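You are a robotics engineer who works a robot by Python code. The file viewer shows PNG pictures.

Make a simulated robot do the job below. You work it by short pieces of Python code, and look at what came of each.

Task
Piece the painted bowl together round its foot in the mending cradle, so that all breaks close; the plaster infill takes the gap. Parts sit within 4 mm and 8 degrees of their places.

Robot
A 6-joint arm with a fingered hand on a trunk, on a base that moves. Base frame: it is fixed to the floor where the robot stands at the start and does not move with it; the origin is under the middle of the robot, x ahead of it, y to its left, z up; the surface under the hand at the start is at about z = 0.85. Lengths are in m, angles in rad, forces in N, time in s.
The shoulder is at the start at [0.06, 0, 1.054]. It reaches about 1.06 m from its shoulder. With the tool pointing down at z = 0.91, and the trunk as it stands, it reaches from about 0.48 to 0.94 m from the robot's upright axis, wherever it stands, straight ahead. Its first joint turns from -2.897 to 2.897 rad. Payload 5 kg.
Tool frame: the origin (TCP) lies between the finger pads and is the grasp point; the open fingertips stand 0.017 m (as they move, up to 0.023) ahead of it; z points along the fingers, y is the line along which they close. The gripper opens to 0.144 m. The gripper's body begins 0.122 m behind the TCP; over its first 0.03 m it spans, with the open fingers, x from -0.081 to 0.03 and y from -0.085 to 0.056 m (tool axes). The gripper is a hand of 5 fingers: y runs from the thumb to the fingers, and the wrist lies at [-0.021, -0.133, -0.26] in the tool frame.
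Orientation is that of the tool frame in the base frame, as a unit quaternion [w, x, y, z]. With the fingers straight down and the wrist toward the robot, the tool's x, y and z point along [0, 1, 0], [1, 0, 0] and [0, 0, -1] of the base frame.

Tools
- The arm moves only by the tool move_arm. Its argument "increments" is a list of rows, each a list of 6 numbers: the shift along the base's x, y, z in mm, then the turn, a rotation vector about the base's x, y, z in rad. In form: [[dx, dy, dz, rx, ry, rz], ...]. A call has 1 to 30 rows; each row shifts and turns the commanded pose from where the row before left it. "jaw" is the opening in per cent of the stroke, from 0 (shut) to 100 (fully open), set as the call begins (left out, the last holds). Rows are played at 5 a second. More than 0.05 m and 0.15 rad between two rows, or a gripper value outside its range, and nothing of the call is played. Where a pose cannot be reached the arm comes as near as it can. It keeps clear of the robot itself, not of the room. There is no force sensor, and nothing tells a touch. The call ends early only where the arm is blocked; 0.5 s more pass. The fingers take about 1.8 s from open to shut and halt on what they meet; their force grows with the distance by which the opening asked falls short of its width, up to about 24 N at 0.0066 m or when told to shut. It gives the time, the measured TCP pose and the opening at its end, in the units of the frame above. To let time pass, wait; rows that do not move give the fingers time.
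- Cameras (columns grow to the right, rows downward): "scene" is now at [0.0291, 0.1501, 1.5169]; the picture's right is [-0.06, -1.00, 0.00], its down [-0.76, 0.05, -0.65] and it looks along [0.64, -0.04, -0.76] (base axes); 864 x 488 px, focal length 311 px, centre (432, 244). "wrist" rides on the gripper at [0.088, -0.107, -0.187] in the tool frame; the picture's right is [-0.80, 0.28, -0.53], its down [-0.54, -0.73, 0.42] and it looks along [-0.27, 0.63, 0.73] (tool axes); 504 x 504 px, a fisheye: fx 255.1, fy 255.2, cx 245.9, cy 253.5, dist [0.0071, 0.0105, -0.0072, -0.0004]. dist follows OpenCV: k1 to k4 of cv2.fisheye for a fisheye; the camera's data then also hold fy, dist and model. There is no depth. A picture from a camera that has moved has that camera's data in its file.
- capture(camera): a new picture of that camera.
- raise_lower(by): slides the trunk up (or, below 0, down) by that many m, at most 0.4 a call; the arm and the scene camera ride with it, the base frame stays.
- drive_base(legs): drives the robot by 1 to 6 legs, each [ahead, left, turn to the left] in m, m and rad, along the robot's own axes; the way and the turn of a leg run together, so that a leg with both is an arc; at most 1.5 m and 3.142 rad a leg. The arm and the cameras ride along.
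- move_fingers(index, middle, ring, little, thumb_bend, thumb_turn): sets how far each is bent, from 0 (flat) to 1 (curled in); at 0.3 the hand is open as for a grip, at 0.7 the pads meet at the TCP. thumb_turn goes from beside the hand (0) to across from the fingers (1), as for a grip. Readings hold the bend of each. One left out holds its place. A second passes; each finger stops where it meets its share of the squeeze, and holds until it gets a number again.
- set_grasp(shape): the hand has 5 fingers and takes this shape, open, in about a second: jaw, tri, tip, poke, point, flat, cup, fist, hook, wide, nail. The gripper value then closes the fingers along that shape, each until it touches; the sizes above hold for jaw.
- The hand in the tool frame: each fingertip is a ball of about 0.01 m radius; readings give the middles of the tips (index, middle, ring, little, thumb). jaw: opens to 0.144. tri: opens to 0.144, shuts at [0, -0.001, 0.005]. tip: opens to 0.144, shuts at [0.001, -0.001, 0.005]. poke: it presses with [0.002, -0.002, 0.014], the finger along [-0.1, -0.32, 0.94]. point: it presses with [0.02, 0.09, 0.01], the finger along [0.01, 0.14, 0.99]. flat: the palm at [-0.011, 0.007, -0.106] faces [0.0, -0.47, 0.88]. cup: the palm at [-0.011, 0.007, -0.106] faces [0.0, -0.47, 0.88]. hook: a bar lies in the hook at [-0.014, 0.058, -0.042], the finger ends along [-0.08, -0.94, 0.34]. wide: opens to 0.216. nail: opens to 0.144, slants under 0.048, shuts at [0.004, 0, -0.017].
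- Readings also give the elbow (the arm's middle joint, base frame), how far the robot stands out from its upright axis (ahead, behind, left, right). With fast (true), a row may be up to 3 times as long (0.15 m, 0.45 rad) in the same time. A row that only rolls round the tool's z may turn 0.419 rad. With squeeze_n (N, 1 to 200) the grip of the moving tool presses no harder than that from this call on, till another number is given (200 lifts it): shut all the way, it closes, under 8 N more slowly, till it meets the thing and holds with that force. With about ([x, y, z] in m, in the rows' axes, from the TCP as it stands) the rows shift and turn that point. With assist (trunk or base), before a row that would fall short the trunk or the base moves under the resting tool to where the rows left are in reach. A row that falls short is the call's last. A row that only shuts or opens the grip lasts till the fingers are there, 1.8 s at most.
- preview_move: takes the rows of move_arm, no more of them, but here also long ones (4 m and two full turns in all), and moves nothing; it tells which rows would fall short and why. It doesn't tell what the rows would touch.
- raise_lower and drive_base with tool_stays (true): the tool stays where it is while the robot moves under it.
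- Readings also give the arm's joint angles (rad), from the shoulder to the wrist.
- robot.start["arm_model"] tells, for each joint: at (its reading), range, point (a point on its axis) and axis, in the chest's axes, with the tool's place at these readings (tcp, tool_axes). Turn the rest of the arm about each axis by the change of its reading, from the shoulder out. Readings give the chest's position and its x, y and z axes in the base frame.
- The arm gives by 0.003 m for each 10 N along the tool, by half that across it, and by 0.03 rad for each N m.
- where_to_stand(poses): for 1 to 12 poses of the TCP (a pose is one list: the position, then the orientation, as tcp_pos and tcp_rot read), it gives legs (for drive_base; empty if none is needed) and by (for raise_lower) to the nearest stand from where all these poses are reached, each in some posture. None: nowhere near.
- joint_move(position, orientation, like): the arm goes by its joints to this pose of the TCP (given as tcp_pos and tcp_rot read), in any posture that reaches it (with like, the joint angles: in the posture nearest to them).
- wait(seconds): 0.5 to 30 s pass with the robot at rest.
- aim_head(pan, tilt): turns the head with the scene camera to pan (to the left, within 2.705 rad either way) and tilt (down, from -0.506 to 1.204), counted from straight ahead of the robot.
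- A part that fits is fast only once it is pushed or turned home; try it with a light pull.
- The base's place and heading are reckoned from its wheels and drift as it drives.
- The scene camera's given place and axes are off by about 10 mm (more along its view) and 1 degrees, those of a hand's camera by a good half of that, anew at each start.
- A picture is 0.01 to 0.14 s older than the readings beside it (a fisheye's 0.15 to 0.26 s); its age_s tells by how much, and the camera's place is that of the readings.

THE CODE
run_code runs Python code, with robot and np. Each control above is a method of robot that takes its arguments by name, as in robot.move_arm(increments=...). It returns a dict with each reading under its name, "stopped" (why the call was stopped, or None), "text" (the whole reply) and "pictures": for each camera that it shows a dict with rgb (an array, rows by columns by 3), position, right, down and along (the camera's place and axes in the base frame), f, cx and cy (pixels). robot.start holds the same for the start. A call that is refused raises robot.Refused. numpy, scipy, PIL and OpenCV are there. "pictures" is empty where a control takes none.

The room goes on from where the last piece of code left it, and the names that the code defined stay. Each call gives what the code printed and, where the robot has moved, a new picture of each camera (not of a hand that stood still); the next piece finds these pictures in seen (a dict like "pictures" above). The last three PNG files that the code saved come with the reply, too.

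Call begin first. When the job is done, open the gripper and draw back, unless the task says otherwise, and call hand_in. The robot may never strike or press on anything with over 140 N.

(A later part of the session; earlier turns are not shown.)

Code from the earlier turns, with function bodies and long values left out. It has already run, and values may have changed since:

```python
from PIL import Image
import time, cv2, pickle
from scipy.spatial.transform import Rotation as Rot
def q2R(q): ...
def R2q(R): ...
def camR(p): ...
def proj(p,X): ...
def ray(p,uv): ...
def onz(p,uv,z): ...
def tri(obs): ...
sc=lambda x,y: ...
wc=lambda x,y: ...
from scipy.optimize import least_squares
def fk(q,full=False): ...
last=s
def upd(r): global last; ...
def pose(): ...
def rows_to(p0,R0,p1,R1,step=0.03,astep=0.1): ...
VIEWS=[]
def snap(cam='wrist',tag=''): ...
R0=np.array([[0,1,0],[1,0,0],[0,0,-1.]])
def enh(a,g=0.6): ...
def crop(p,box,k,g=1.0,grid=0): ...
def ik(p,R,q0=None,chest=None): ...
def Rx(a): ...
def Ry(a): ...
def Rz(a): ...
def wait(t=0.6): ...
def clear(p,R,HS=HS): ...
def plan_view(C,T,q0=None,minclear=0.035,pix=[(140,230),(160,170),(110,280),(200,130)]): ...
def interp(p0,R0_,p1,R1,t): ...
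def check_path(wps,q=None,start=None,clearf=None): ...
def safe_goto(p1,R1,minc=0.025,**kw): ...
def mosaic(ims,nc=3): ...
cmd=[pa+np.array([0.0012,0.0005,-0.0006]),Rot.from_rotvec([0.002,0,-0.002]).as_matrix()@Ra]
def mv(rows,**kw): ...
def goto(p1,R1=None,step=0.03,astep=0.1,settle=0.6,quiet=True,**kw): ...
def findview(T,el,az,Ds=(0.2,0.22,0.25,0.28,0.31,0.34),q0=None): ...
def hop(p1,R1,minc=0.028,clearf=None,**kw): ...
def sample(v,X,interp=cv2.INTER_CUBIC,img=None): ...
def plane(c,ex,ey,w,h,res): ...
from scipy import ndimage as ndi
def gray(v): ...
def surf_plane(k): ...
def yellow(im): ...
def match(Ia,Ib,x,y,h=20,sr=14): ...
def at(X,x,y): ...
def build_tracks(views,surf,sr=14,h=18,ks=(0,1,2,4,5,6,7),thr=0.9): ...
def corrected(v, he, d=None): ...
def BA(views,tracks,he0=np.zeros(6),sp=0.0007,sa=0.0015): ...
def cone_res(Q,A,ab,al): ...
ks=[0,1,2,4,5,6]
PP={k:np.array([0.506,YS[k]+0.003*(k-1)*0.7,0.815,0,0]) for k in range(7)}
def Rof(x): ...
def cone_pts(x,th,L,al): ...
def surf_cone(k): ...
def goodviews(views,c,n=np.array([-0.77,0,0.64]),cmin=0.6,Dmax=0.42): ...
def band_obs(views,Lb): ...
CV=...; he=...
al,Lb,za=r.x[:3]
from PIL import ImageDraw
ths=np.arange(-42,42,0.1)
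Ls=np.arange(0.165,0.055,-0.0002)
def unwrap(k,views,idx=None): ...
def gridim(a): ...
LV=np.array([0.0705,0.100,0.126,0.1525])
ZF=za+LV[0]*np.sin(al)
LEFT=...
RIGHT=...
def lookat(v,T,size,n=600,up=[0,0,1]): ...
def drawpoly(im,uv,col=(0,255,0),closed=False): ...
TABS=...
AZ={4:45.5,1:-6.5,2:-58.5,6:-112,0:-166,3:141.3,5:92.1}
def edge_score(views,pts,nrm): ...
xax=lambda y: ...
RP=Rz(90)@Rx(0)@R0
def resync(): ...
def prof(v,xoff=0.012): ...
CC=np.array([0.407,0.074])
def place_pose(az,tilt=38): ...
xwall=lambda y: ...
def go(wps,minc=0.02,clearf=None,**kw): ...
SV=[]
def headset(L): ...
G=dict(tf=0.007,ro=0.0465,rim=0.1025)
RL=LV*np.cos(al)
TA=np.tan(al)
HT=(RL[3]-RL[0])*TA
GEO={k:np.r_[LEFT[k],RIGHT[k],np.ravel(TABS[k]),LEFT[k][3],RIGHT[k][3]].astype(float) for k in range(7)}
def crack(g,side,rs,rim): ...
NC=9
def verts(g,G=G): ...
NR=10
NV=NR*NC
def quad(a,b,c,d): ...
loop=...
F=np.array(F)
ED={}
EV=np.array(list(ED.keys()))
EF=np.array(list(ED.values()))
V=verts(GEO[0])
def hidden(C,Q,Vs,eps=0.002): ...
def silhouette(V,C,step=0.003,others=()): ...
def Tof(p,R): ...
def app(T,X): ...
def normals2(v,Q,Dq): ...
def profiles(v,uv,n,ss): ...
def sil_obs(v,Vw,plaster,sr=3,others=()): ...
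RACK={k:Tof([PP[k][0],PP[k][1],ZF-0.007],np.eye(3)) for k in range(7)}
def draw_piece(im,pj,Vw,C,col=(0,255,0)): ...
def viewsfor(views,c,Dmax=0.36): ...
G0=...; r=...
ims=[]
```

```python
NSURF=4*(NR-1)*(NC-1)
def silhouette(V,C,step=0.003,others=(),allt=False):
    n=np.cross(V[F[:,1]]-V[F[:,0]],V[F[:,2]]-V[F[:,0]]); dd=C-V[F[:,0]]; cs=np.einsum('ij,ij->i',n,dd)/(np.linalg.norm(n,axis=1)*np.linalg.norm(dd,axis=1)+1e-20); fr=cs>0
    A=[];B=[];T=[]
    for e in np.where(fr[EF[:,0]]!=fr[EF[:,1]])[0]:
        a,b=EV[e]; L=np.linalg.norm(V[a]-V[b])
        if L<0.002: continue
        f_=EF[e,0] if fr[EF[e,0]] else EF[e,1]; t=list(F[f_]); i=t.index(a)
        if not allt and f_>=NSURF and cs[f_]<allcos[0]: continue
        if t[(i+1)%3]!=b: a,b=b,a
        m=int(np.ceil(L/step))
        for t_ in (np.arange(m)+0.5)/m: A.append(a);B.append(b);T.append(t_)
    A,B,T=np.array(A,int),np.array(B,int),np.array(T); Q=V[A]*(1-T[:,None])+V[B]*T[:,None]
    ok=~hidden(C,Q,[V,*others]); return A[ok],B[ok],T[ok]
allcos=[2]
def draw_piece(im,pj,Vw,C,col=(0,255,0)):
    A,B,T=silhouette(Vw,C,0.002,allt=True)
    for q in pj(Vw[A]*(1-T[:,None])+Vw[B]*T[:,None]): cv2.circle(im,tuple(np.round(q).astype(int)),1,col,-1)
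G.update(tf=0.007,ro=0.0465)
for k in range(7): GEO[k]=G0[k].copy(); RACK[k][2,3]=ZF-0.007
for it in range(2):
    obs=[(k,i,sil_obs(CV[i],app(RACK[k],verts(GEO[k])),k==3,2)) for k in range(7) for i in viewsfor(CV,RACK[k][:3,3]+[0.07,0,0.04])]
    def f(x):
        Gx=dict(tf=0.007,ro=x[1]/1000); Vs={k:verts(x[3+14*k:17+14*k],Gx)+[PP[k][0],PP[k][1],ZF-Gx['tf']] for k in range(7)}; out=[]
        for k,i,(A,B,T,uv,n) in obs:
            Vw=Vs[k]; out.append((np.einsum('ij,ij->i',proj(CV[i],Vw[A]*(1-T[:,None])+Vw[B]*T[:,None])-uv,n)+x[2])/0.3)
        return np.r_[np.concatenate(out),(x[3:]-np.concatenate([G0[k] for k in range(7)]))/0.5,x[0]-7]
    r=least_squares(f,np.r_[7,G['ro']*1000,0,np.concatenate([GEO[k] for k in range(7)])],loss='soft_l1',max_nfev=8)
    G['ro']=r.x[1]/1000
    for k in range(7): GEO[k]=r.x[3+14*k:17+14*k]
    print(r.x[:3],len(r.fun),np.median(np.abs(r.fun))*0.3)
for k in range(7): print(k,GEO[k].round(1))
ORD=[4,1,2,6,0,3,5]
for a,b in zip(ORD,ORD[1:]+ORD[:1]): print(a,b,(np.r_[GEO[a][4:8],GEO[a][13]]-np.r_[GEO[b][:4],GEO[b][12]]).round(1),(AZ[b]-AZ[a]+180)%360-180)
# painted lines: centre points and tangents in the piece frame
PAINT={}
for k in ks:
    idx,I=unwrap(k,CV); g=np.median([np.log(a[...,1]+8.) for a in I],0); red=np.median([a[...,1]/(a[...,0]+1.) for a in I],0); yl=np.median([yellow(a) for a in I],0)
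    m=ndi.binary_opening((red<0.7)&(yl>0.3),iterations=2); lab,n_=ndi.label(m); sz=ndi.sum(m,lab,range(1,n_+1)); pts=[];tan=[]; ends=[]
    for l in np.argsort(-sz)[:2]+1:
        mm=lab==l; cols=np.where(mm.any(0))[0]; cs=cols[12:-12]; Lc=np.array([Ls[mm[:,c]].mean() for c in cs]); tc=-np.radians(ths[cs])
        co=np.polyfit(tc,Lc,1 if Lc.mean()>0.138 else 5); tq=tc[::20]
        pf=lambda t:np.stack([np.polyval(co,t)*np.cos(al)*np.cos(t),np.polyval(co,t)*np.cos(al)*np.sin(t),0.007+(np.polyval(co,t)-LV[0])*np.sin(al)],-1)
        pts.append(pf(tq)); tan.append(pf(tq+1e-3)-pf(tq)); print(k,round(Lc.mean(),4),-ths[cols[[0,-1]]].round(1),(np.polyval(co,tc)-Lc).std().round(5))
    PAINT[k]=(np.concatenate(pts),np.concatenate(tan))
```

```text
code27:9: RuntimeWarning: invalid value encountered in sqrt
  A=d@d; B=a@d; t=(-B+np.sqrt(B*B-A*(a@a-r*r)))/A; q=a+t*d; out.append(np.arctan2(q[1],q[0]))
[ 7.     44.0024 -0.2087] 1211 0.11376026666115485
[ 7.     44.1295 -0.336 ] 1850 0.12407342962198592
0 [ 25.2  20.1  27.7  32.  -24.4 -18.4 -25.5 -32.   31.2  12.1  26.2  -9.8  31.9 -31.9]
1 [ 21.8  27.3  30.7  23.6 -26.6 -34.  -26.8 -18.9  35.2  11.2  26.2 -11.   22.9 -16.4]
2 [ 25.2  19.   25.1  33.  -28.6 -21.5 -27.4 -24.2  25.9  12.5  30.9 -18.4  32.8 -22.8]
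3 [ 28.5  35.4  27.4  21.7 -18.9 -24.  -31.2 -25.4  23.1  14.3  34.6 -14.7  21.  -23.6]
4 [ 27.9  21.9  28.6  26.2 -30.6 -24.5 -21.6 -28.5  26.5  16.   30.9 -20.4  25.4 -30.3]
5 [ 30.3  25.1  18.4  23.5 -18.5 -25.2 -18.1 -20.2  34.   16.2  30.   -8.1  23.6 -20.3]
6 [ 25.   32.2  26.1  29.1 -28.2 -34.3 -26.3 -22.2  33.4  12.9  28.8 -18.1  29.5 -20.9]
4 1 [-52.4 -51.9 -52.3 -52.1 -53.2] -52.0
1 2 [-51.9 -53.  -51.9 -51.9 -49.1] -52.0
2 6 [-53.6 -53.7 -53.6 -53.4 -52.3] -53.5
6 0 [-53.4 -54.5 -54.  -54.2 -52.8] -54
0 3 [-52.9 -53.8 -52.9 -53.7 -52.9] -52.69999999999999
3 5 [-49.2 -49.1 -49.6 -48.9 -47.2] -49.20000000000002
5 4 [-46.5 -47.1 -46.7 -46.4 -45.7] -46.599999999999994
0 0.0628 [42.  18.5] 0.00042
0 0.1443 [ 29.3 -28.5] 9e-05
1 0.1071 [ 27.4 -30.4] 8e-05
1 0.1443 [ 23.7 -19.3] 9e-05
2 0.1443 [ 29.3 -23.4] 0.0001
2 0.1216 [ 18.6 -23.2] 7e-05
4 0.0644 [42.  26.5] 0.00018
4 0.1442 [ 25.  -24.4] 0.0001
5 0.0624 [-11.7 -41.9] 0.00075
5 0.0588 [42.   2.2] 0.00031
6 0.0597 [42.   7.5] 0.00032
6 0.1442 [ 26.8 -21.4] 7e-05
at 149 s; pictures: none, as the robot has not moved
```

```python
G=dict(tf=0.007,ro=0.046,rim=0.1003,dz=0.0)
def verts(g,G=G):
    ro,tf,rim=G['ro'],G['tf'],G['rim']
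    rs=np.array([RL[0],ro,0.054,RL[1],0.0695,RL[2],0.0856,RL[3],rim]); tl=crack(g,0,rs,rim); tr=crack(g,1,rs,rim); w=np.linspace(0,1,NC)
    th=tl[:,None]*(1-w)+tr[:,None]*w; xy=np.stack([rs[:,None]*np.cos(th),rs[:,None]*np.sin(th)],-1)
    tab=(g[8:10]*(1-w[:,None])+g[10:12]*w[:,None])/1000; xy=np.concatenate([tab[None],xy]); rr=np.r_[0.03,rs]
    zi=tf+np.clip((rr-RL[0])*TA,0,HT); zi[-1]+=G['dz']; zo=np.clip((rr-ro)*TA,0,None); zo[-1]=min(zo[-1],zi[-1]-1e-5)
    return np.concatenate([np.concatenate([xy,z[:,None,None]+0*xy[...,:1]],-1).reshape(-1,3) for z in (zi,zo)])
for it in range(2):
    obs=[(k,i,sil_obs(CV[i],app(RACK[k],verts(GEO[k])),k==3,2)) for k in range(7) for i in viewsfor(CV,RACK[k][:3,3]+[0.07,0,0.04])]
    def f(x):
        Gx=dict(G,rim=x[1]/1000,dz=x[0]/1000); Vs={k:app(RACK[k],verts(x[3+14*k:17+14*k],Gx)) for k in range(7)}; out=[]
        for k,i,(A,B,T,uv,n) in obs:
            Vw=Vs[k]; out.append((np.einsum('ij,ij->i',proj(CV[i],Vw[A]*(1-T[:,None])+Vw[B]*T[:,None])-uv,n)+x[2])/0.3)
        return np.r_[np.concatenate(out),(x[3:]-np.concatenate([G0[k] for k in range(7)]))/0.5]
    r=least_squares(f,np.r_[G['dz']*1000,G['rim']*1000,-0.3,np.concatenate([GEO[k] for k in range(7)])],loss='soft_l1',max_nfev=10)
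    G['dz'],G['rim']=r.x[:2]/1000
    for k in range(7): GEO[k]=r.x[3+14*k:17+14*k]
    print(r.x[:3],len(r.fun),np.median(np.abs(r.fun))*0.3)
VP={k:verts(GEO[k]) for k in range(7)}
PAINT={}
for k in ks:
    idx,I=unwrap(k,CV); red=np.median([a[...,1]/(a[...,0]+1.) for a in I],0); yl=np.median([yellow(a) for a in I],0)
    ins=(-ths[None]<np.interp(Ls,LV,GEO[k][:4])[:,None])&(-ths[None]>np.interp(Ls,LV,GEO[k][4:8])[:,None])&(Ls>0.082)[:,None]
    m=ndi.binary_opening((red<0.7)&(yl>0.25)&ins,iterations=2); lab,n_=ndi.label(m); sz=ndi.sum(m,lab,range(1,n_+1)); pts=[];tan=[]
    for l in np.argsort(-sz)[:2]+1:
        mm=lab==l; cols=np.where(mm.any(0))[0]; cs=cols[14:-14]; Lc=np.array([Ls[mm[:,c]].mean() for c in cs]); tc=-np.radians(ths[cs])
        co=np.polyfit(tc,Lc,1 if Lc.mean()>0.138 else 5); tq=tc[::20]
        pf=lambda t:np.stack([np.polyval(co,t)*np.cos(al)*np.cos(t),np.polyval(co,t)*np.cos(al)*np.sin(t),0.007+(np.polyval(co,t)-LV[0])*np.sin(al)],-1)
        pts.append(pf(tq)); tan.append(pf(tq+1e-3)-pf(tq)); print(k,round(Lc.mean(),4),-ths[cols[[0,-1]]].round(1),(np.polyval(co,tc)-Lc).std().round(5))
    PAINT[k]=(np.concatenate(pts),np.concatenate(tan))
def paint_obs(v,k,T,sr=3,others=()):
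    if k not in PAINT: return np.zeros((0,3)),np.zeros((0,2)),np.zeros((0,2))
    Pm,Tm=PAINT[k]; Q=app(T,Pm); rr=np.hypot(Pm[:,0],Pm[:,1]); nn=np.stack([-Pm[:,0]/rr*np.sin(al),-Pm[:,1]/rr*np.sin(al),0*rr+np.cos(al)],1)@T[:3,:3].T
    d=v['position']-Q; D=np.linalg.norm(d,axis=1); cs=np.einsum('ij,ij->i',nn,d)/D
    uv,n=normals2(v,Q,Tm@T[:3,:3].T); ss=np.arange(-sr-5,sr+5.01,0.25); I=profiles(v,uv,n,ss); g=I[...,1]
    wpx=np.clip(0.004*v['f']/D*cs,1.5,7); out=np.zeros(len(Q)); ok=(cs>0.25)&~hidden(v['position'],Q,others); H,W=v['rgb'].shape[:2]
    ok&=(uv[:,0]>7)&(uv[:,0]<W-8)&(uv[:,1]>7)&(uv[:,1]<H-8)
    for i in np.where(ok)[0]:
        c=ndi.gaussian_filter1d(g[i],wpx[i]*4*0.45,order=2,mode='nearest'); j=20+int((c*np.exp(-0.5*(ss/(1.5*sr))**2))[20:-20].argmax()); h=int(min(19,wpx[i]*2+5))
        for _ in range(3): j=int(np.clip(j+(c[j+1]>c[j])-1*(c[j-1]>c[j]),20,len(ss)-21))
        a,b=I[i,j-h],I[i,j+h]
        if j in(20,len(ss)-21) or g[i,j]>0.85*min(a[1],b[1]) or yellow(a)<0.28 or yellow(b)<0.28 or I[i,j,0]<1.22*g[i,j]: ok[i]=False; continue
        out[i]=ss[j]+0.125*(c[j-1]-c[j+1])/(c[j-1]+c[j+1]-2*c[j])
    return Pm[ok],(uv+n*out[:,None])[ok],n[ok]
def piece_obs(v,k,T,sr=3,others=()):
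    A,B,t,uv,n=sil_obs(v,app(T,VP[k]),k==3,sr,others); Q=VP[k][A]*(1-t[:,None])+VP[k][B]*t[:,None]; uv=uv+0.3*n
    a,b,c=paint_obs(v,k,T,sr,others)
    return np.r_[Q,a],np.r_[uv,b],np.r_[n,c],np.r_[np.ones(len(Q))*0.4,np.ones(len(a))*0.25]
def resid(v,T,o): return np.einsum('ij,ij->i',proj(v,app(T,o[0]))-o[1],o[2])/o[3] if len(o[0]) else np.zeros(0)
# head camera
hs=np.zeros(6); DS=np.zeros((len(SV),6))
for sr in [8,6,4,3,2,2]:
    obs=[(i,k,piece_obs(corrected(v,hs,DS[i]),k,RACK[k],sr)) for i,v in enumerate(SV) for k in range(7)]
    def f(x):
        cs=[corrected(v,x[:6],x[6+6*i:12+6*i]) for i,v in enumerate(SV)]
        return np.r_[np.concatenate([resid(cs[i],RACK[k],o) for i,k,o in obs])*0.5,x[:6]/0.015,(x[6:].reshape(-1,6)/([0.0005]*3+[0.001]*3)).ravel()*(10 if sr>3 else 1)]
    r=least_squares(f,np.r_[hs,DS.ravel()],loss='cauchy' if sr<5 else 'soft_l1',x_scale=0.001,max_nfev=15); hs=r.x[:6]; DS=r.x[6:].reshape(-1,6)
    print(sr,len(r.fun),hs*1000,np.median(np.abs(r.fun)))
print((DS*1000).round(1))
ims=[]
for i in [0,1,5,7]:
    v=corrected(SV[i],hs,DS[i]); im,pj=lookat(v,[0.57,0.13,0.9],0.3,700)
    for k in range(1,5): draw_piece(im,pj,app(RACK[k],VP[k]),v['position'])
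    ims.append(im[200:500])
mosaic(ims,2).save('m1.png')
```

```text
[ -0.46   100.0666  -0.0583] 1883 0.11080469698857712
[ -0.457  100.0641  -0.0591] 1900 0.10889916118321599
0 0.1443 [ 29.3 -28.5] 9e-05
0 0.1146 [ 22.5 -17.3] 6e-05
1 0.107 [ 27.4 -30.4] 8e-05
1 0.1443 [ 23.7 -19.3] 9e-05
2 0.1443 [ 29.3 -23.4] 0.0001
2 0.1217 [ 18.6 -23.2] 7e-05
4 0.1442 [ 25.  -24.4] 0.0001
4 0.1109 [ 21.3 -20.6] 8e-05
5 0.1442 [ 20.6 -17.9] 0.0001
5 0.1066 [ 17.7 -21.1] 7e-05
6 0.1442 [ 26.8 -21.4] 7e-05
6 0.0958 [ 27. -28.] 0.0001
8 3807 [ -4.5698  -6.5078 -24.0461  -3.2963   1.1817  -3.9223] 0.386176949157868
6 4911 [ -6.6216  -5.3342 -25.3163  -2.3121   3.2997  -4.2015] 0.25302378368660117
4 4970 [ -6.6172  -4.4371 -25.6919  -1.435    3.3808  -4.0452] 0.23516319226324167
3 4977 [ -8.6493  -5.0449 -25.5247  -2.2853   5.44    -4.4286] 0.21859963474830718
2 4976 [ -8.6664  -5.0334 -25.526   -2.2952   5.4728  -4.4125] 0.21971010056887136
2 4979 [ -8.6673  -5.0287 -25.5294  -2.2948   5.4702  -4.4136] 0.21991284919734594
[[ 0.1  0.  -0.1  0.1  0.1 -0.5]
 [ 1.6  0.1 -0.4 -0.4  0.1  0.4]
 [-0.8  0.   0.2  0.5  0.2 -0.8]
 [ 0.1 -0.  -0.1 -0.7 -0.2  0.3]
 [ 2.2  0.2  0.  -0.5 -0.2  0.3]
 [-0.9  0.   0.8  0.7  0.  -0.9]
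 [ 0.   0.   0.2 -1.  -0.6  0.1]
 [-0.  -0.   0.2  0.1 -0.2 -0.6]]
at 149 s; pictures: m1.png
```

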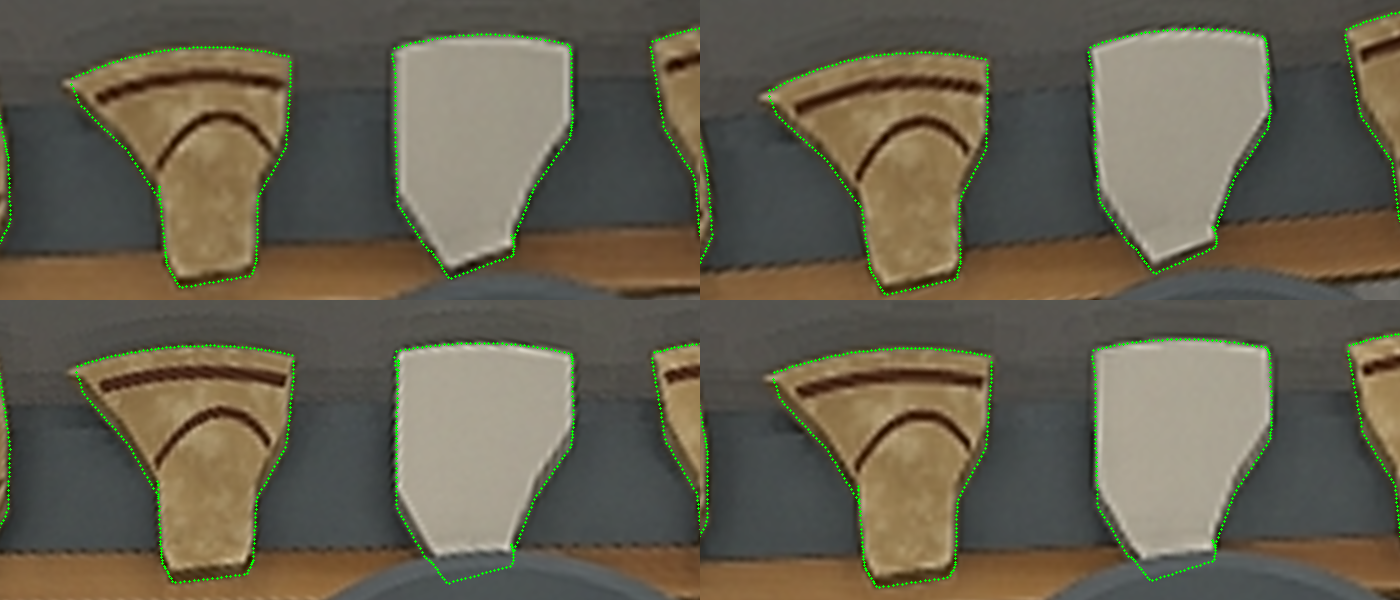

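```python
G.update(tf=0.005,ro=0.046,rim=0.1,dz=-0.0003); VP={k:verts(GEO[k]) for k in range(7)}
PAINT={k:(a-[0,0,0.002],b) for k,(a,b) in PAINT.items()}
for k in range(7): RACK[k][2,3]=ZF-0.005
def cv(v): return corrected(v,he if v['cam']=='wrist' else hs)
PR=[v for v in VIEWS if v['tag']=='prof']
ims=[]
for v in PR[:3]:
    w=cv(v); im,pj=lookat(w,v['tp']+v['tR']@[0,0.005,-0.04],0.17,620); im=enh(im,0.55); D=np.linalg.norm(v['tp']+v['tR']@[0,0.005,-0.04]-w['position'])
    for t,c in zip(v['tips'],[(255,0,0),(0,255,0),(0,0,255),(0,0,255),(255,255,0)]):
        X=v['tp']+v['tR']@t; cv2.circle(im,tuple(pj(X)[0].round().astype(int)),int(0.01/0.17*620*D/np.linalg.norm(X-w['position'])),c,1)
    ims.append(im)
for v in [u for u in VIEWS if u['cam']=='wrist' and u['tag'] in('handtri25','handtri0','handtip25')]:
    w=cv(v); im,pj=lookat(w,v['tp'],0.12,620); im=enh(im,0.55); D=np.linalg.norm(v['tp']-w['position'])
    for t,c in zip(v['tips'],[(255,0,0),(0,255,0),(0,0,255),(0,0,255),(255,255,0)]):
        X=v['tp']+v['tR']@t; cv2.circle(im,tuple(pj(X)[0].round().astype(int)),int(0.01/0.12*620*D/np.linalg.norm(X-w['position'])),c,1)
    ims.append(im)
mosaic(ims,3).save('m1.png')
```

```text
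at 149 s; pictures: m1.png
```

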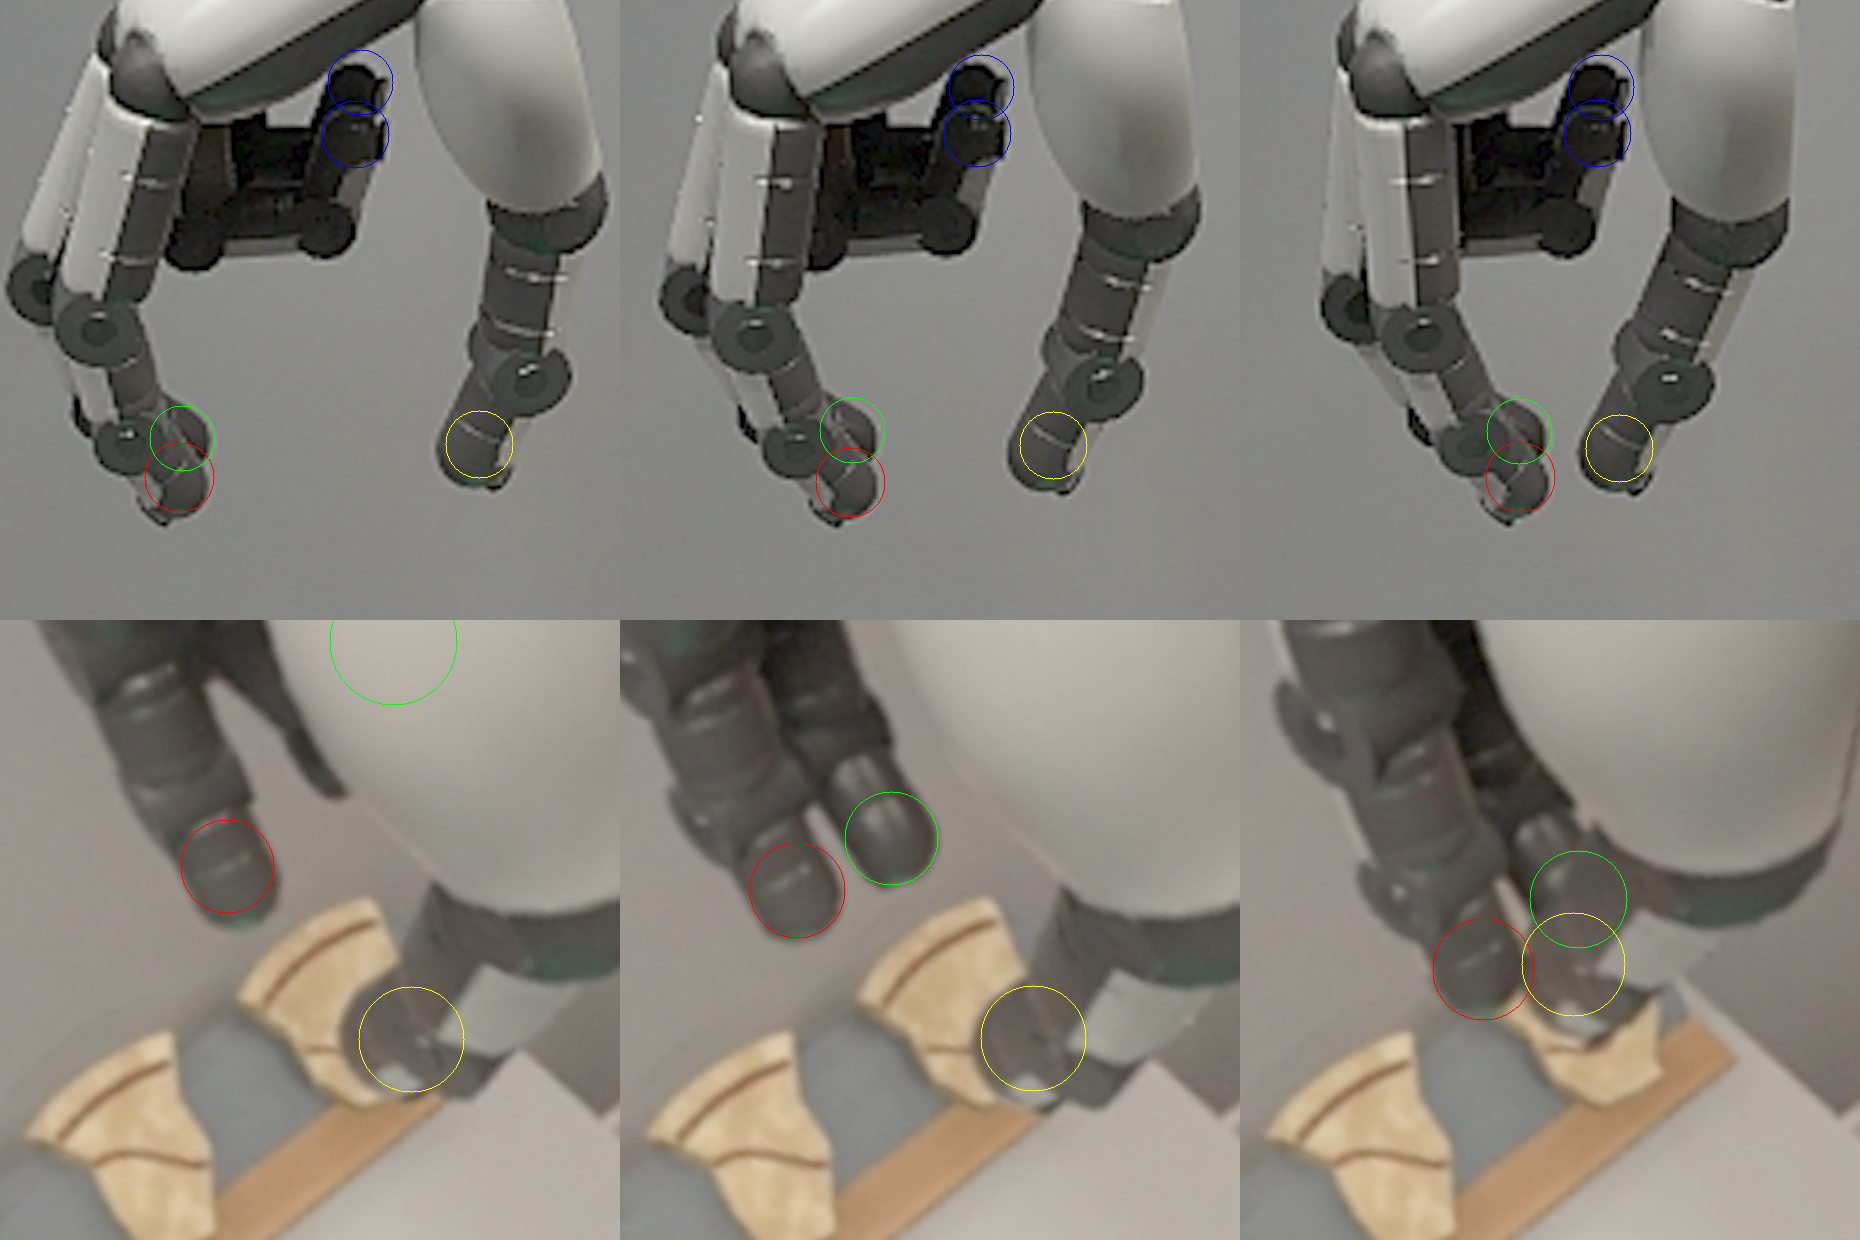

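```python
go([([0.43,-0.05,1.1],Rz(45)@R0),([0.40,0.14,1.17],RP)],quiet=False)
upd(robot.aim_head(pan=0.0,tilt=0.1))
def prof(v,xoff=-0.006):
    w=cv(v); X=plane(v['tp']+v['tR']@np.array([xoff,0.02,-0.06]),v['tR'][:,1],-v['tR'][:,2],600,600,0.0003333)
    im=Image.fromarray(enh(sample(w,X),0.5)); d=ImageDraw.Draw(im)
    for y in range(-80,121,20): d.line([(300+(y-20)*3,0),(300+(y-20)*3,720)],fill=(0,90,200) if y else (255,0,0)); d.text((302+(y-20)*3,0),str(y),fill='yellow')
    for z in range(-160,41,20): d.line([(0,300+(z+60)*3),(600,300+(z+60)*3)],fill=(0,90,200) if z else (255,0,0)); d.text((0,302+(z+60)*3),str(z),fill='yellow')
    for t in v['tips'][1:2]+v['tips'][4:]: d.ellipse([300+(t[1]-0.02)*3000-30,300+(t[2]+0.06)*3000-30,300+(t[1]-0.02)*3000+30,300+(t[2]+0.06)*3000+30],outline='lime')
    return im
ims=[]
for j in [100,80,60,25]:
    mv([[0]*6],jaw=j); wait(0.5); v=snap('scene','prof2'); ims.append(prof(v)); print(j,last['fingertips'],last['bend'])
for a,b in [(0.3,0.6),(0.2,0.7)]:
    upd(robot.move_fingers(index=a,middle=a,thumb_bend=b)); wait(0.8); v=snap('scene','prof2'); ims.append(prof(v)); print(a,b,last['fingertips'],last['bend'])
mosaic(ims,3).save('m1.png')
```

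```text
err mm [-0.3  4.6  0.9] mrad [ 2. -4. -4.]
100 [[0.0119, 0.0814, 0.0053], [-0.0136, 0.0816, 0.0049], [-0.0357, -0.0099, -0.0775], [-0.0515, -0.0118, -0.0873], [0.0003, -0.0836, 0.0031]] [0.31, 0.3, 0.95, 0.96, 0.31, 0.97]
80 [[0.012, 0.0683, 0.0058], [-0.0127, 0.068, 0.0055], [-0.0349, -0.0102, -0.0777], [-0.0524, -0.0125, -0.0874], [-0.0002, -0.0681, 0.0042]] [0.38, 0.38, 0.95, 0.96, 0.38, 0.98]
60 [[0.012, 0.0531, 0.0063], [-0.0126, 0.0533, 0.0066], [-0.0349, -0.0099, -0.079], [-0.0524, -0.0125, -0.0874], [-0.0007, -0.0541, 0.0043]] [0.46, 0.46, 0.95, 0.96, 0.47, 1.0]
25 [[0.013, 0.0283, 0.0058], [-0.0122, 0.0283, 0.0055], [-0.0352, -0.0101, -0.0778], [-0.0519, -0.0121, -0.0885], [-0.0008, -0.03, 0.0041]] [0.6, 0.6, 0.95, 0.96, 0.6, 1.0]
0.3 0.6 [[0.0081, 0.066, 0.0065], [-0.0161, 0.0818, 0.0044], [-0.0352, -0.0101, -0.0778], [-0.0519, -0.0121, -0.0885], [-0.0008, -0.03, 0.0041]] [0.38, 0.3, 0.95, 0.96, 0.5, 1.0]
0.2 0.7 [[0.0117, 0.1031, -0.0053], [-0.0158, 0.1071, 0.002], [-0.0352, -0.0101, -0.0778], [-0.0519, -0.0121, -0.0885], [0.0017, -0.0081, 0.0031]] [0.2, 0.2, 0.95, 0.96, 0.72, 1.0]
at 169 s; pictures: scene, wrist, m1.png
```

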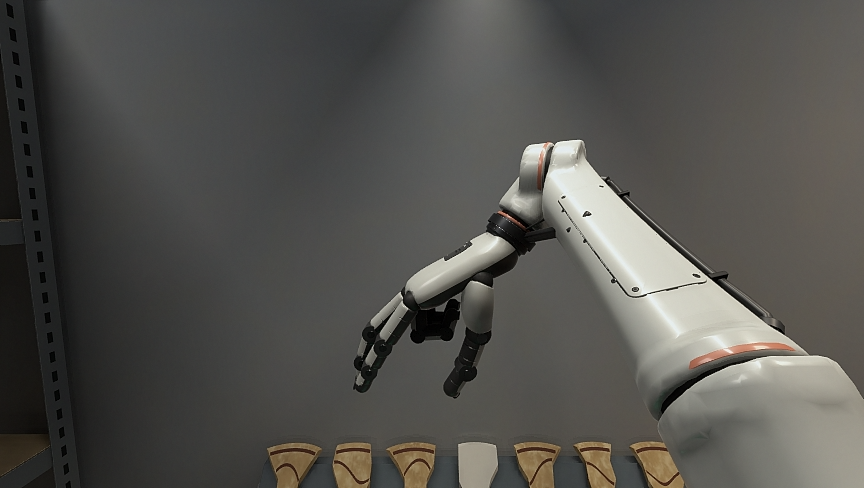

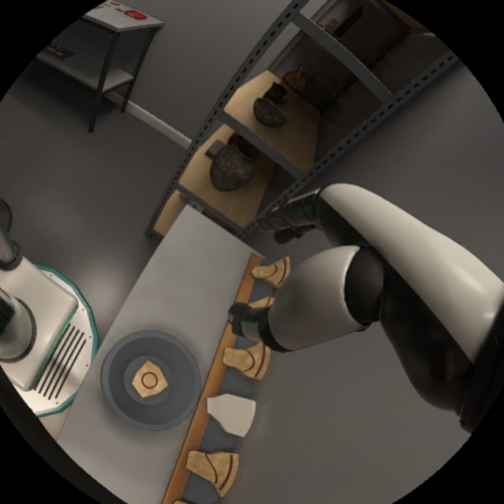

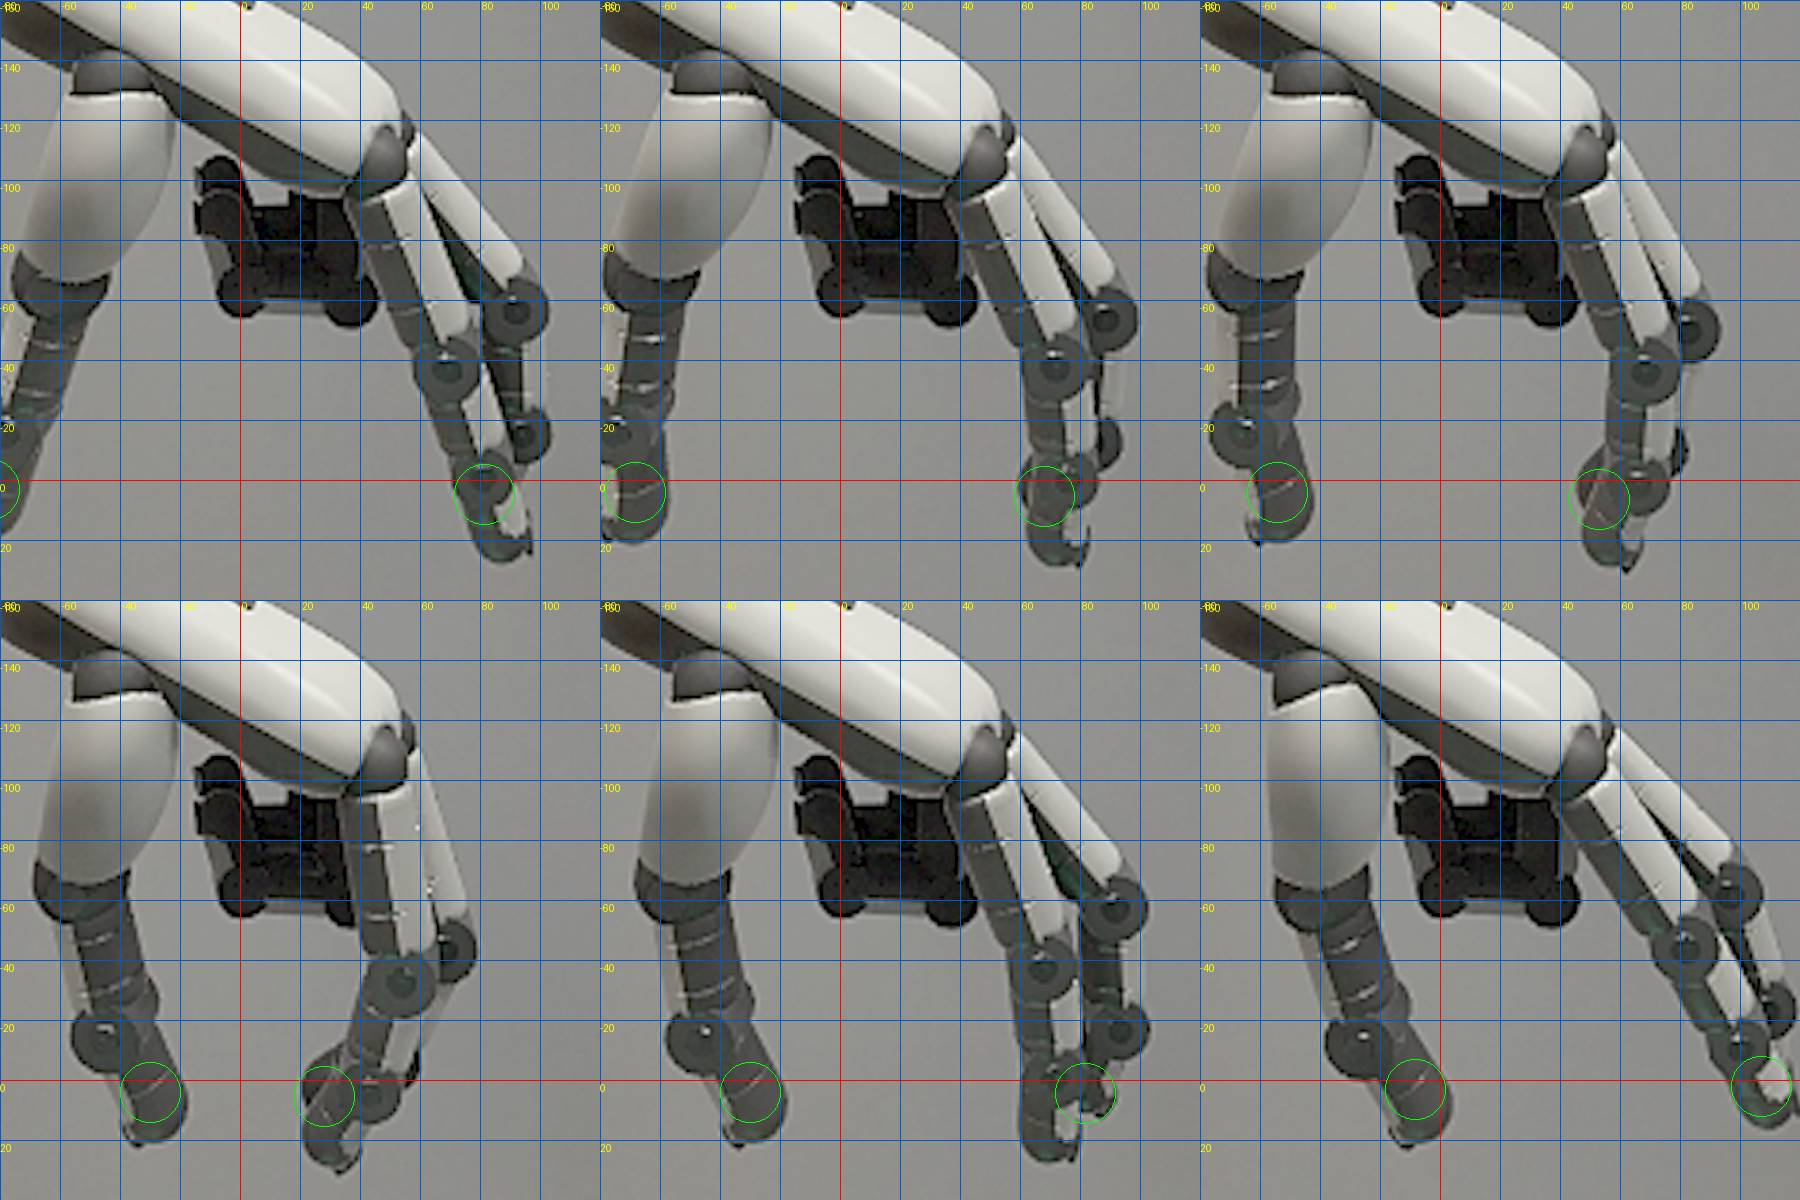

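```python
upd(robot.set_grasp(shape='tri'))
JW=np.array([0,5,25,45,60,80,100.])
def J(j,vals): return np.interp(j,JW,vals)/1000
def hand_model(j):
    ty=J(j,[10.4,14,28.2,42.4,53.3,68,81.7])
    m=dict(mid=np.array([-0.0125,ty,0.0057]),idx=np.array([0.0123,ty,0.0057]),th=np.array([0,-J(j,[11,14.7,30,43.6,54,68.1,83.3]),0.004]))
    m['smid']=np.radians(np.interp(j,JW,[50,49,43,35,28,17,6])); m['sidx']=np.radians(np.interp(j,JW,[38,36,28,18,8,-4,-16]))
    S=[[*m['mid'],0.01],[*m['idx'],0.01],[*m['th'],0.012],
       [-0.013,J(j,[33,36,50,63,73,85,94]),J(j,[-2,-2,-5,-8,-11,-15,-17]),0.0095],[-0.015,J(j,[56,59,69,78,83,89,92]),J(j,[-39,-40,-45,-49,-52,-55,-58]),0.0105],
       [0.012,ty+J(j,[18,18,16,14,12,6,-4]),J(j,[-6,-6,-8,-9,-10,-12,-13]),0.0095],[0.01,J(j,[37,40,51,60,64,67,66]),J(j,[-42,-42,-44,-45,-46,-47,-48]),0.011],
       [0.012,ty+0.005,0.011,0.006],[-0.012,ty+0.002,0.012,0.006],
       [-0.016,0.046,-0.112,0.013],[0.008,0.046,-0.105,0.013],[-0.04,0.044,-0.11,0.013],[-0.062,0.04,-0.115,0.013],[-0.016,0.05,-0.08,0.012],
       [-0.037,0.037,-0.058,0.011],[-0.036,0.0,-0.058,0.011],[-0.056,0.03,-0.068,0.011],[-0.053,-0.003,-0.068,0.011],
       [0,m['th'][1]-J(j,[18,18,16,14,12,6,0]),-0.018,0.012],[0,-J(j,[42,44,52,58,62,66,68]),-0.068,0.017],[0,-0.045,-0.1,0.025],
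       [0,0.01,-0.135,0.024],[-0.045,0.01,-0.135,0.024],[0,-0.04,-0.16,0.035],[-0.045,-0.04,-0.16,0.035],[0.088,-0.107,-0.187,0.03],[0.04,-0.12,-0.22,0.04],[-0.021,-0.133,-0.26,0.065]]
    m['S']=np.array(S); return m
SEC=np.array([[0.03,0],[0.046,0],[0.1,0.0691],[0.0937,0.0693],[0.0435,0.005],[0.03,0.005]])
def dsec(Q,SEC=SEC):
    q=np.stack([np.hypot(Q[:,0],Q[:,1]),Q[:,2]],1); best=np.full(len(q),9.); ins=np.zeros(len(q),bool)
    for a,b in zip(SEC,np.roll(SEC,-1,0)):
        t=np.clip((q-a)@(b-a)/((b-a)@(b-a)),0,1); best=np.minimum(best,np.linalg.norm(q-a-t[:,None]*(b-a),axis=1))
        if a[1]!=b[1]: ins^=((a[1]>q[:,1])!=(b[1]>q[:,1]))&(q[:,0]<a[0]+(q[:,1]-a[1])/(b[1]-a[1])*(b[0]-a[0]))
    return np.where(ins,-best,best)
def com(V):
    a,b,c=V[F[:,0]],V[F[:,1]],V[F[:,2]]; w=np.einsum('ij,ij->i',a,np.cross(b,c))/6; return (w[:,None]*(a+b+c)/4).sum(0)/w.sum(),w.sum()
def tipT(k,beta):
    a=np.r_[GEO[k][8:10],0]/1000; b=np.r_[GEO[k][10:12],0]/1000; ax=(b-a)/np.linalg.norm(b-a); R=Rot.from_rotvec(ax*np.radians(beta)).as_matrix()
    return Tof(a-R@a,R)
UP=np.array([np.cos(al),0,np.sin(al)]); NO=np.array([np.sin(al),0,-np.cos(al)]); EDGE=np.array([0.1,0,0.0691])
def rel_pose(j,gam,rho,s_,gap=0.0,th0=0):
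    # tool pose in the piece frame, with the fingers just touching the outer side
    m=hand_model(j); R=Ry(gam)@Rx(rho)@R0; lo,hi=-0.005,0.04; t=np.linspace(0,0.025,11)[:,None]
    cap=[m[f_]+t*np.array([0,np.sin(m['s'+f_]),-np.cos(m['s'+f_])]) for f_ in('mid','idx')]
    def P_(n):
        c=EDGE-s_*UP+n*NO; c[1]=-0.0125*np.cos(np.radians(rho)); return c-R@m['mid']
    lo=0.004
    for _ in range(25):
        n=(lo+hi)/2; d=[dsec(P_(n)+c@R.T).min()-0.01 for c in cap]
        if min(d)<gap: lo=n
        else: hi=n
    return Tof([0,0,0],Rz(th0))@Tof(P_(n),R),d
def wallgap(T,j):
    S=hand_model(j)['S']; Q=app(T,S[:,:3]); return (xwall(Q[:,1])-Q[:,0]-S[:,3]).min()
for k in range(7):
    c,vol=com(VP[k]); b=[b for b in range(60) if (lambda T:np.cross(np.r_[GEO[k][10:12]-GEO[k][8:10],0],app(T,c)-np.r_[GEO[k][8:10],0]/1000)[2]<0)(tipT(k,b))]
    print(k,(c*1000).round(1),round(vol*1e6,1),'topples at',b[:1],'skew',np.degrees(np.arctan2(GEO[k][8]-GEO[k][10],GEO[k][9]-GEO[k][11])).round(1))
def tip_plan(k,bend=31,s_end=0.015,th0=0,margin=0.005,verbose=False,T0=None):
    T0=RACK[k] if T0 is None else T0; out=[]; js=np.arange(100,7,-4)
    for i,j in enumerate(js):
        u=i/(len(js)-1); beta=bend*(1-(1-u)**1.5); rho=24*np.clip(1-(u-0.12)/0.45,0,1); Tp=T0@tipT(k,beta)
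        gmax=-12+50*min(1,u/0.9)
        for gam in np.arange(gmax,-20,-0.5):
            sl=np.degrees(hand_model(j)['smid'])+gam; s_=np.interp(sl,[-10,38],[-0.0003,0.009]); s_+= (s_end-0.009)*np.clip((u-0.35)/0.45,0,1)
            Tr,d=rel_pose(j,gam,rho,s_,th0=th0); T=Tp@Tr
            if wallgap(T,j)>=margin: break
        out.append(dict(j=int(j),beta=beta,T=T,Tp=Tp,Tr=Tr,gam=gam,rho=rho,s=s_))
        if verbose: print(j,'b %.1f gam %.1f rho %.0f s %.1f gaps %.1f %.1f wall %.1f'%(beta,gam,rho,s_*1000,d[0]*1000,d[1]*1000,wallgap(T,j)*1000),T[:3,3],'mid',app(T,hand_model(j)['mid']),'th',app(T,hand_model(j)['th']), 'thgap %.1f'%(1000*dsec(app(Tr,hand_model(j)['th'])[None])[0]-11))
    return out
TP=tip_plan(4,verbose=True)
```

```text
0 [70.6  0.7 39.9] 30.0 topples at [46] skew 12.9
1 [68.   0.4 36.2] 30.6 topples at [44] skew 22.0
2 [69.4  1.1 38.2] 29.7 topples at [48] skew -9.2
3 [68.   0.8 36.5] 31.5 topples at [45] skew -21.7
4 [68.5  0.5 36.9] 30.2 topples at [48] skew -6.9
5 [69.   1.4 36.2] 25.1 topples at [46] skew 9.3
6 [67.9  0.7 36.3] 32.2 topples at [45] skew 8.5
100 b 0.0 gam -19.5 rho 24 s -0.3 gaps 7.7 -0.0 wall -0.6 [ 0.5465 -0.0454  0.8983] mid [ 0.627  -0.0545  0.9158] th [ 0.4692 -0.0437  0.867 ] thgap -11.0
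96 b 2.0 gam -19.6 rho 24 s -0.3 gaps 6.9 0.0 wall 2.9 [ 0.5461 -0.0455  0.9008] mid [ 0.6233 -0.0547  0.9202] th [ 0.4728 -0.0438  0.8679] thgap -7.9
92 b 4.0 gam -7.2 rho 24 s 2.3 gaps 4.5 -0.0 wall 5.7 [ 0.5385 -0.0458  0.9195] mid [ 0.6153 -0.055   0.924 ] th [ 0.4635 -0.0441  0.9011] thgap 15.2
88 b 5.9 gam -4.8 rho 23 s 3.2 gaps 4.6 0.0 wall 7.4 [ 0.5383 -0.0461  0.9227] mid [ 0.6124 -0.0553  0.926 ] th [ 0.4661 -0.0443  0.9055] thgap 22.7
84 b 7.7 gam -2.3 rho 21 s 4.1 gaps 4.8 0.0 wall 9.0 [ 0.5383 -0.0461  0.9253] mid [ 0.6097 -0.0557  0.9277] th [ 0.4689 -0.0445  0.9093] thgap 30.0
80 b 9.5 gam 0.1 rho 19 s 4.9 gaps 4.9 -0.0 wall 10.6 [ 0.5382 -0.0462  0.9278] mid [ 0.6069 -0.0561  0.9294] th [ 0.4717 -0.0447  0.9129] thgap 37.1
76 b 11.3 gam 2.5 rho 16 s 5.8 gaps 4.9 -0.0 wall 12.4 [ 0.5383 -0.0463  0.9302] mid [ 0.604  -0.0565  0.9309] th [ 0.4743 -0.045   0.9165] thgap 44.0
72 b 13.0 gam 4.9 rho 14 s 6.7 gaps 4.9 0.0 wall 12.9 [ 0.5383 -0.0463  0.9324] mid [ 0.601  -0.0569  0.9323] th [ 0.477  -0.0452  0.9199] thgap 50.7
68 b 14.7 gam 7.3 rho 12 s 7.6 gaps 4.8 -0.0 wall 13.4 [ 0.5382 -0.0464  0.9345] mid [ 0.598  -0.0572  0.9335] th [ 0.4796 -0.0455  0.9231] thgap 57.2
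64 b 16.3 gam 9.7 rho 10 s 9.1 gaps 4.9 0.0 wall 13.7 [ 0.5383 -0.0465  0.9357] mid [ 0.5951 -0.0575  0.934 ] th [ 0.4822 -0.0457  0.9255] thgap 63.0
60 b 17.8 gam 12.2 rho 7 s 10.1 gaps 4.2 0.0 wall 14.2 [ 0.5381 -0.0465  0.9373] mid [ 0.5919 -0.0578  0.9348] th [ 0.4847 -0.046   0.9281] thgap 68.2
56 b 19.3 gam 14.6 rho 5 s 10.7 gaps 3.1 -0.0 wall 14.8 [ 0.5379 -0.0466  0.9392] mid [ 0.5887 -0.0581  0.936 ] th [ 0.4871 -0.0463  0.9311] thgap 65.8
52 b 20.7 gam 17.0 rho 3 s 11.3 gaps 1.8 0.0 wall 15.3 [ 0.5376 -0.0467  0.9409] mid [ 0.5855 -0.0584  0.9371] th [ 0.4895 -0.0465  0.9338] thgap 63.1
48 b 22.1 gam 19.4 rho 0 s 11.9 gaps 0.6 0.0 wall 15.8 [ 0.5375 -0.0467  0.9423] mid [ 0.5824 -0.0586  0.938 ] th [ 0.492  -0.0468  0.9363] thgap 60.0
44 b 23.4 gam 21.8 rho 0 s 12.4 gaps 0.0 0.0 wall 15.7 [ 0.538  -0.0469  0.9438] mid [ 0.5799 -0.0588  0.9386] th [ 0.4952 -0.0471  0.9388] thgap 56.3
40 b 24.6 gam 24.2 rho 0 s 13.0 gaps 0.0 0.0 wall 15.3 [ 0.5391 -0.0472  0.9451] mid [ 0.5782 -0.059   0.9389] th [ 0.499  -0.0474  0.9409] thgap 51.7
36 b 25.8 gam 26.6 rho 0 s 13.6 gaps 0.0 -0.0 wall 14.7 [ 0.5404 -0.0474  0.9461] mid [ 0.5765 -0.0591  0.9392] th [ 0.5029 -0.0477  0.9428] thgap 46.9
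32 b 26.9 gam 29.1 rho 0 s 14.2 gaps 0.0 0.0 wall 14.1 [ 0.5419 -0.0476  0.947 ] mid [ 0.5749 -0.0593  0.9393] th [ 0.507  -0.0479  0.9445] thgap 41.9
28 b 27.9 gam 31.5 rho 0 s 14.8 gaps 0.0 0.0 wall 13.3 [ 0.5434 -0.0478  0.9478] mid [ 0.5735 -0.0594  0.9394] th [ 0.5112 -0.0481  0.9459] thgap 36.7
24 b 28.8 gam 33.9 rho 0 s 15.0 gaps 0.0 0.0 wall 12.3 [ 0.5452 -0.0479  0.9486] mid [ 0.5722 -0.0595  0.9397] th [ 0.5157 -0.0483  0.9474] thgap 31.2
20 b 29.5 gam 36.3 rho 0 s 15.0 gaps 0.0 0.0 wall 11.4 [ 0.5472 -0.0481  0.9495] mid [ 0.5712 -0.0597  0.9402] th [ 0.5207 -0.0484  0.9487] thgap 25.4
16 b 30.2 gam 38.0 rho 0 s 15.0 gaps 0.0 0.0 wall 10.8 [ 0.5493 -0.0482  0.95  ] mid [ 0.5703 -0.0598  0.9406] th [ 0.5258 -0.0485  0.9492] thgap 19.4
12 b 30.7 gam 38.0 rho 0 s 15.0 gaps 0.0 0.0 wall 11.2 [ 0.5513 -0.0482  0.9497] mid [ 0.5696 -0.0599  0.9408] th [ 0.5309 -0.0484  0.9483] thgap 13.5
8 b 31.0 gam 38.0 rho 0 s 15.0 gaps 0.0 0.0 wall 11.0 [ 0.5537 -0.0482  0.9494] mid [ 0.5692 -0.0599  0.941 ] th [ 0.5363 -0.0483  0.9476] thgap 7.6
at 170 s; pictures: scene, wrist
```

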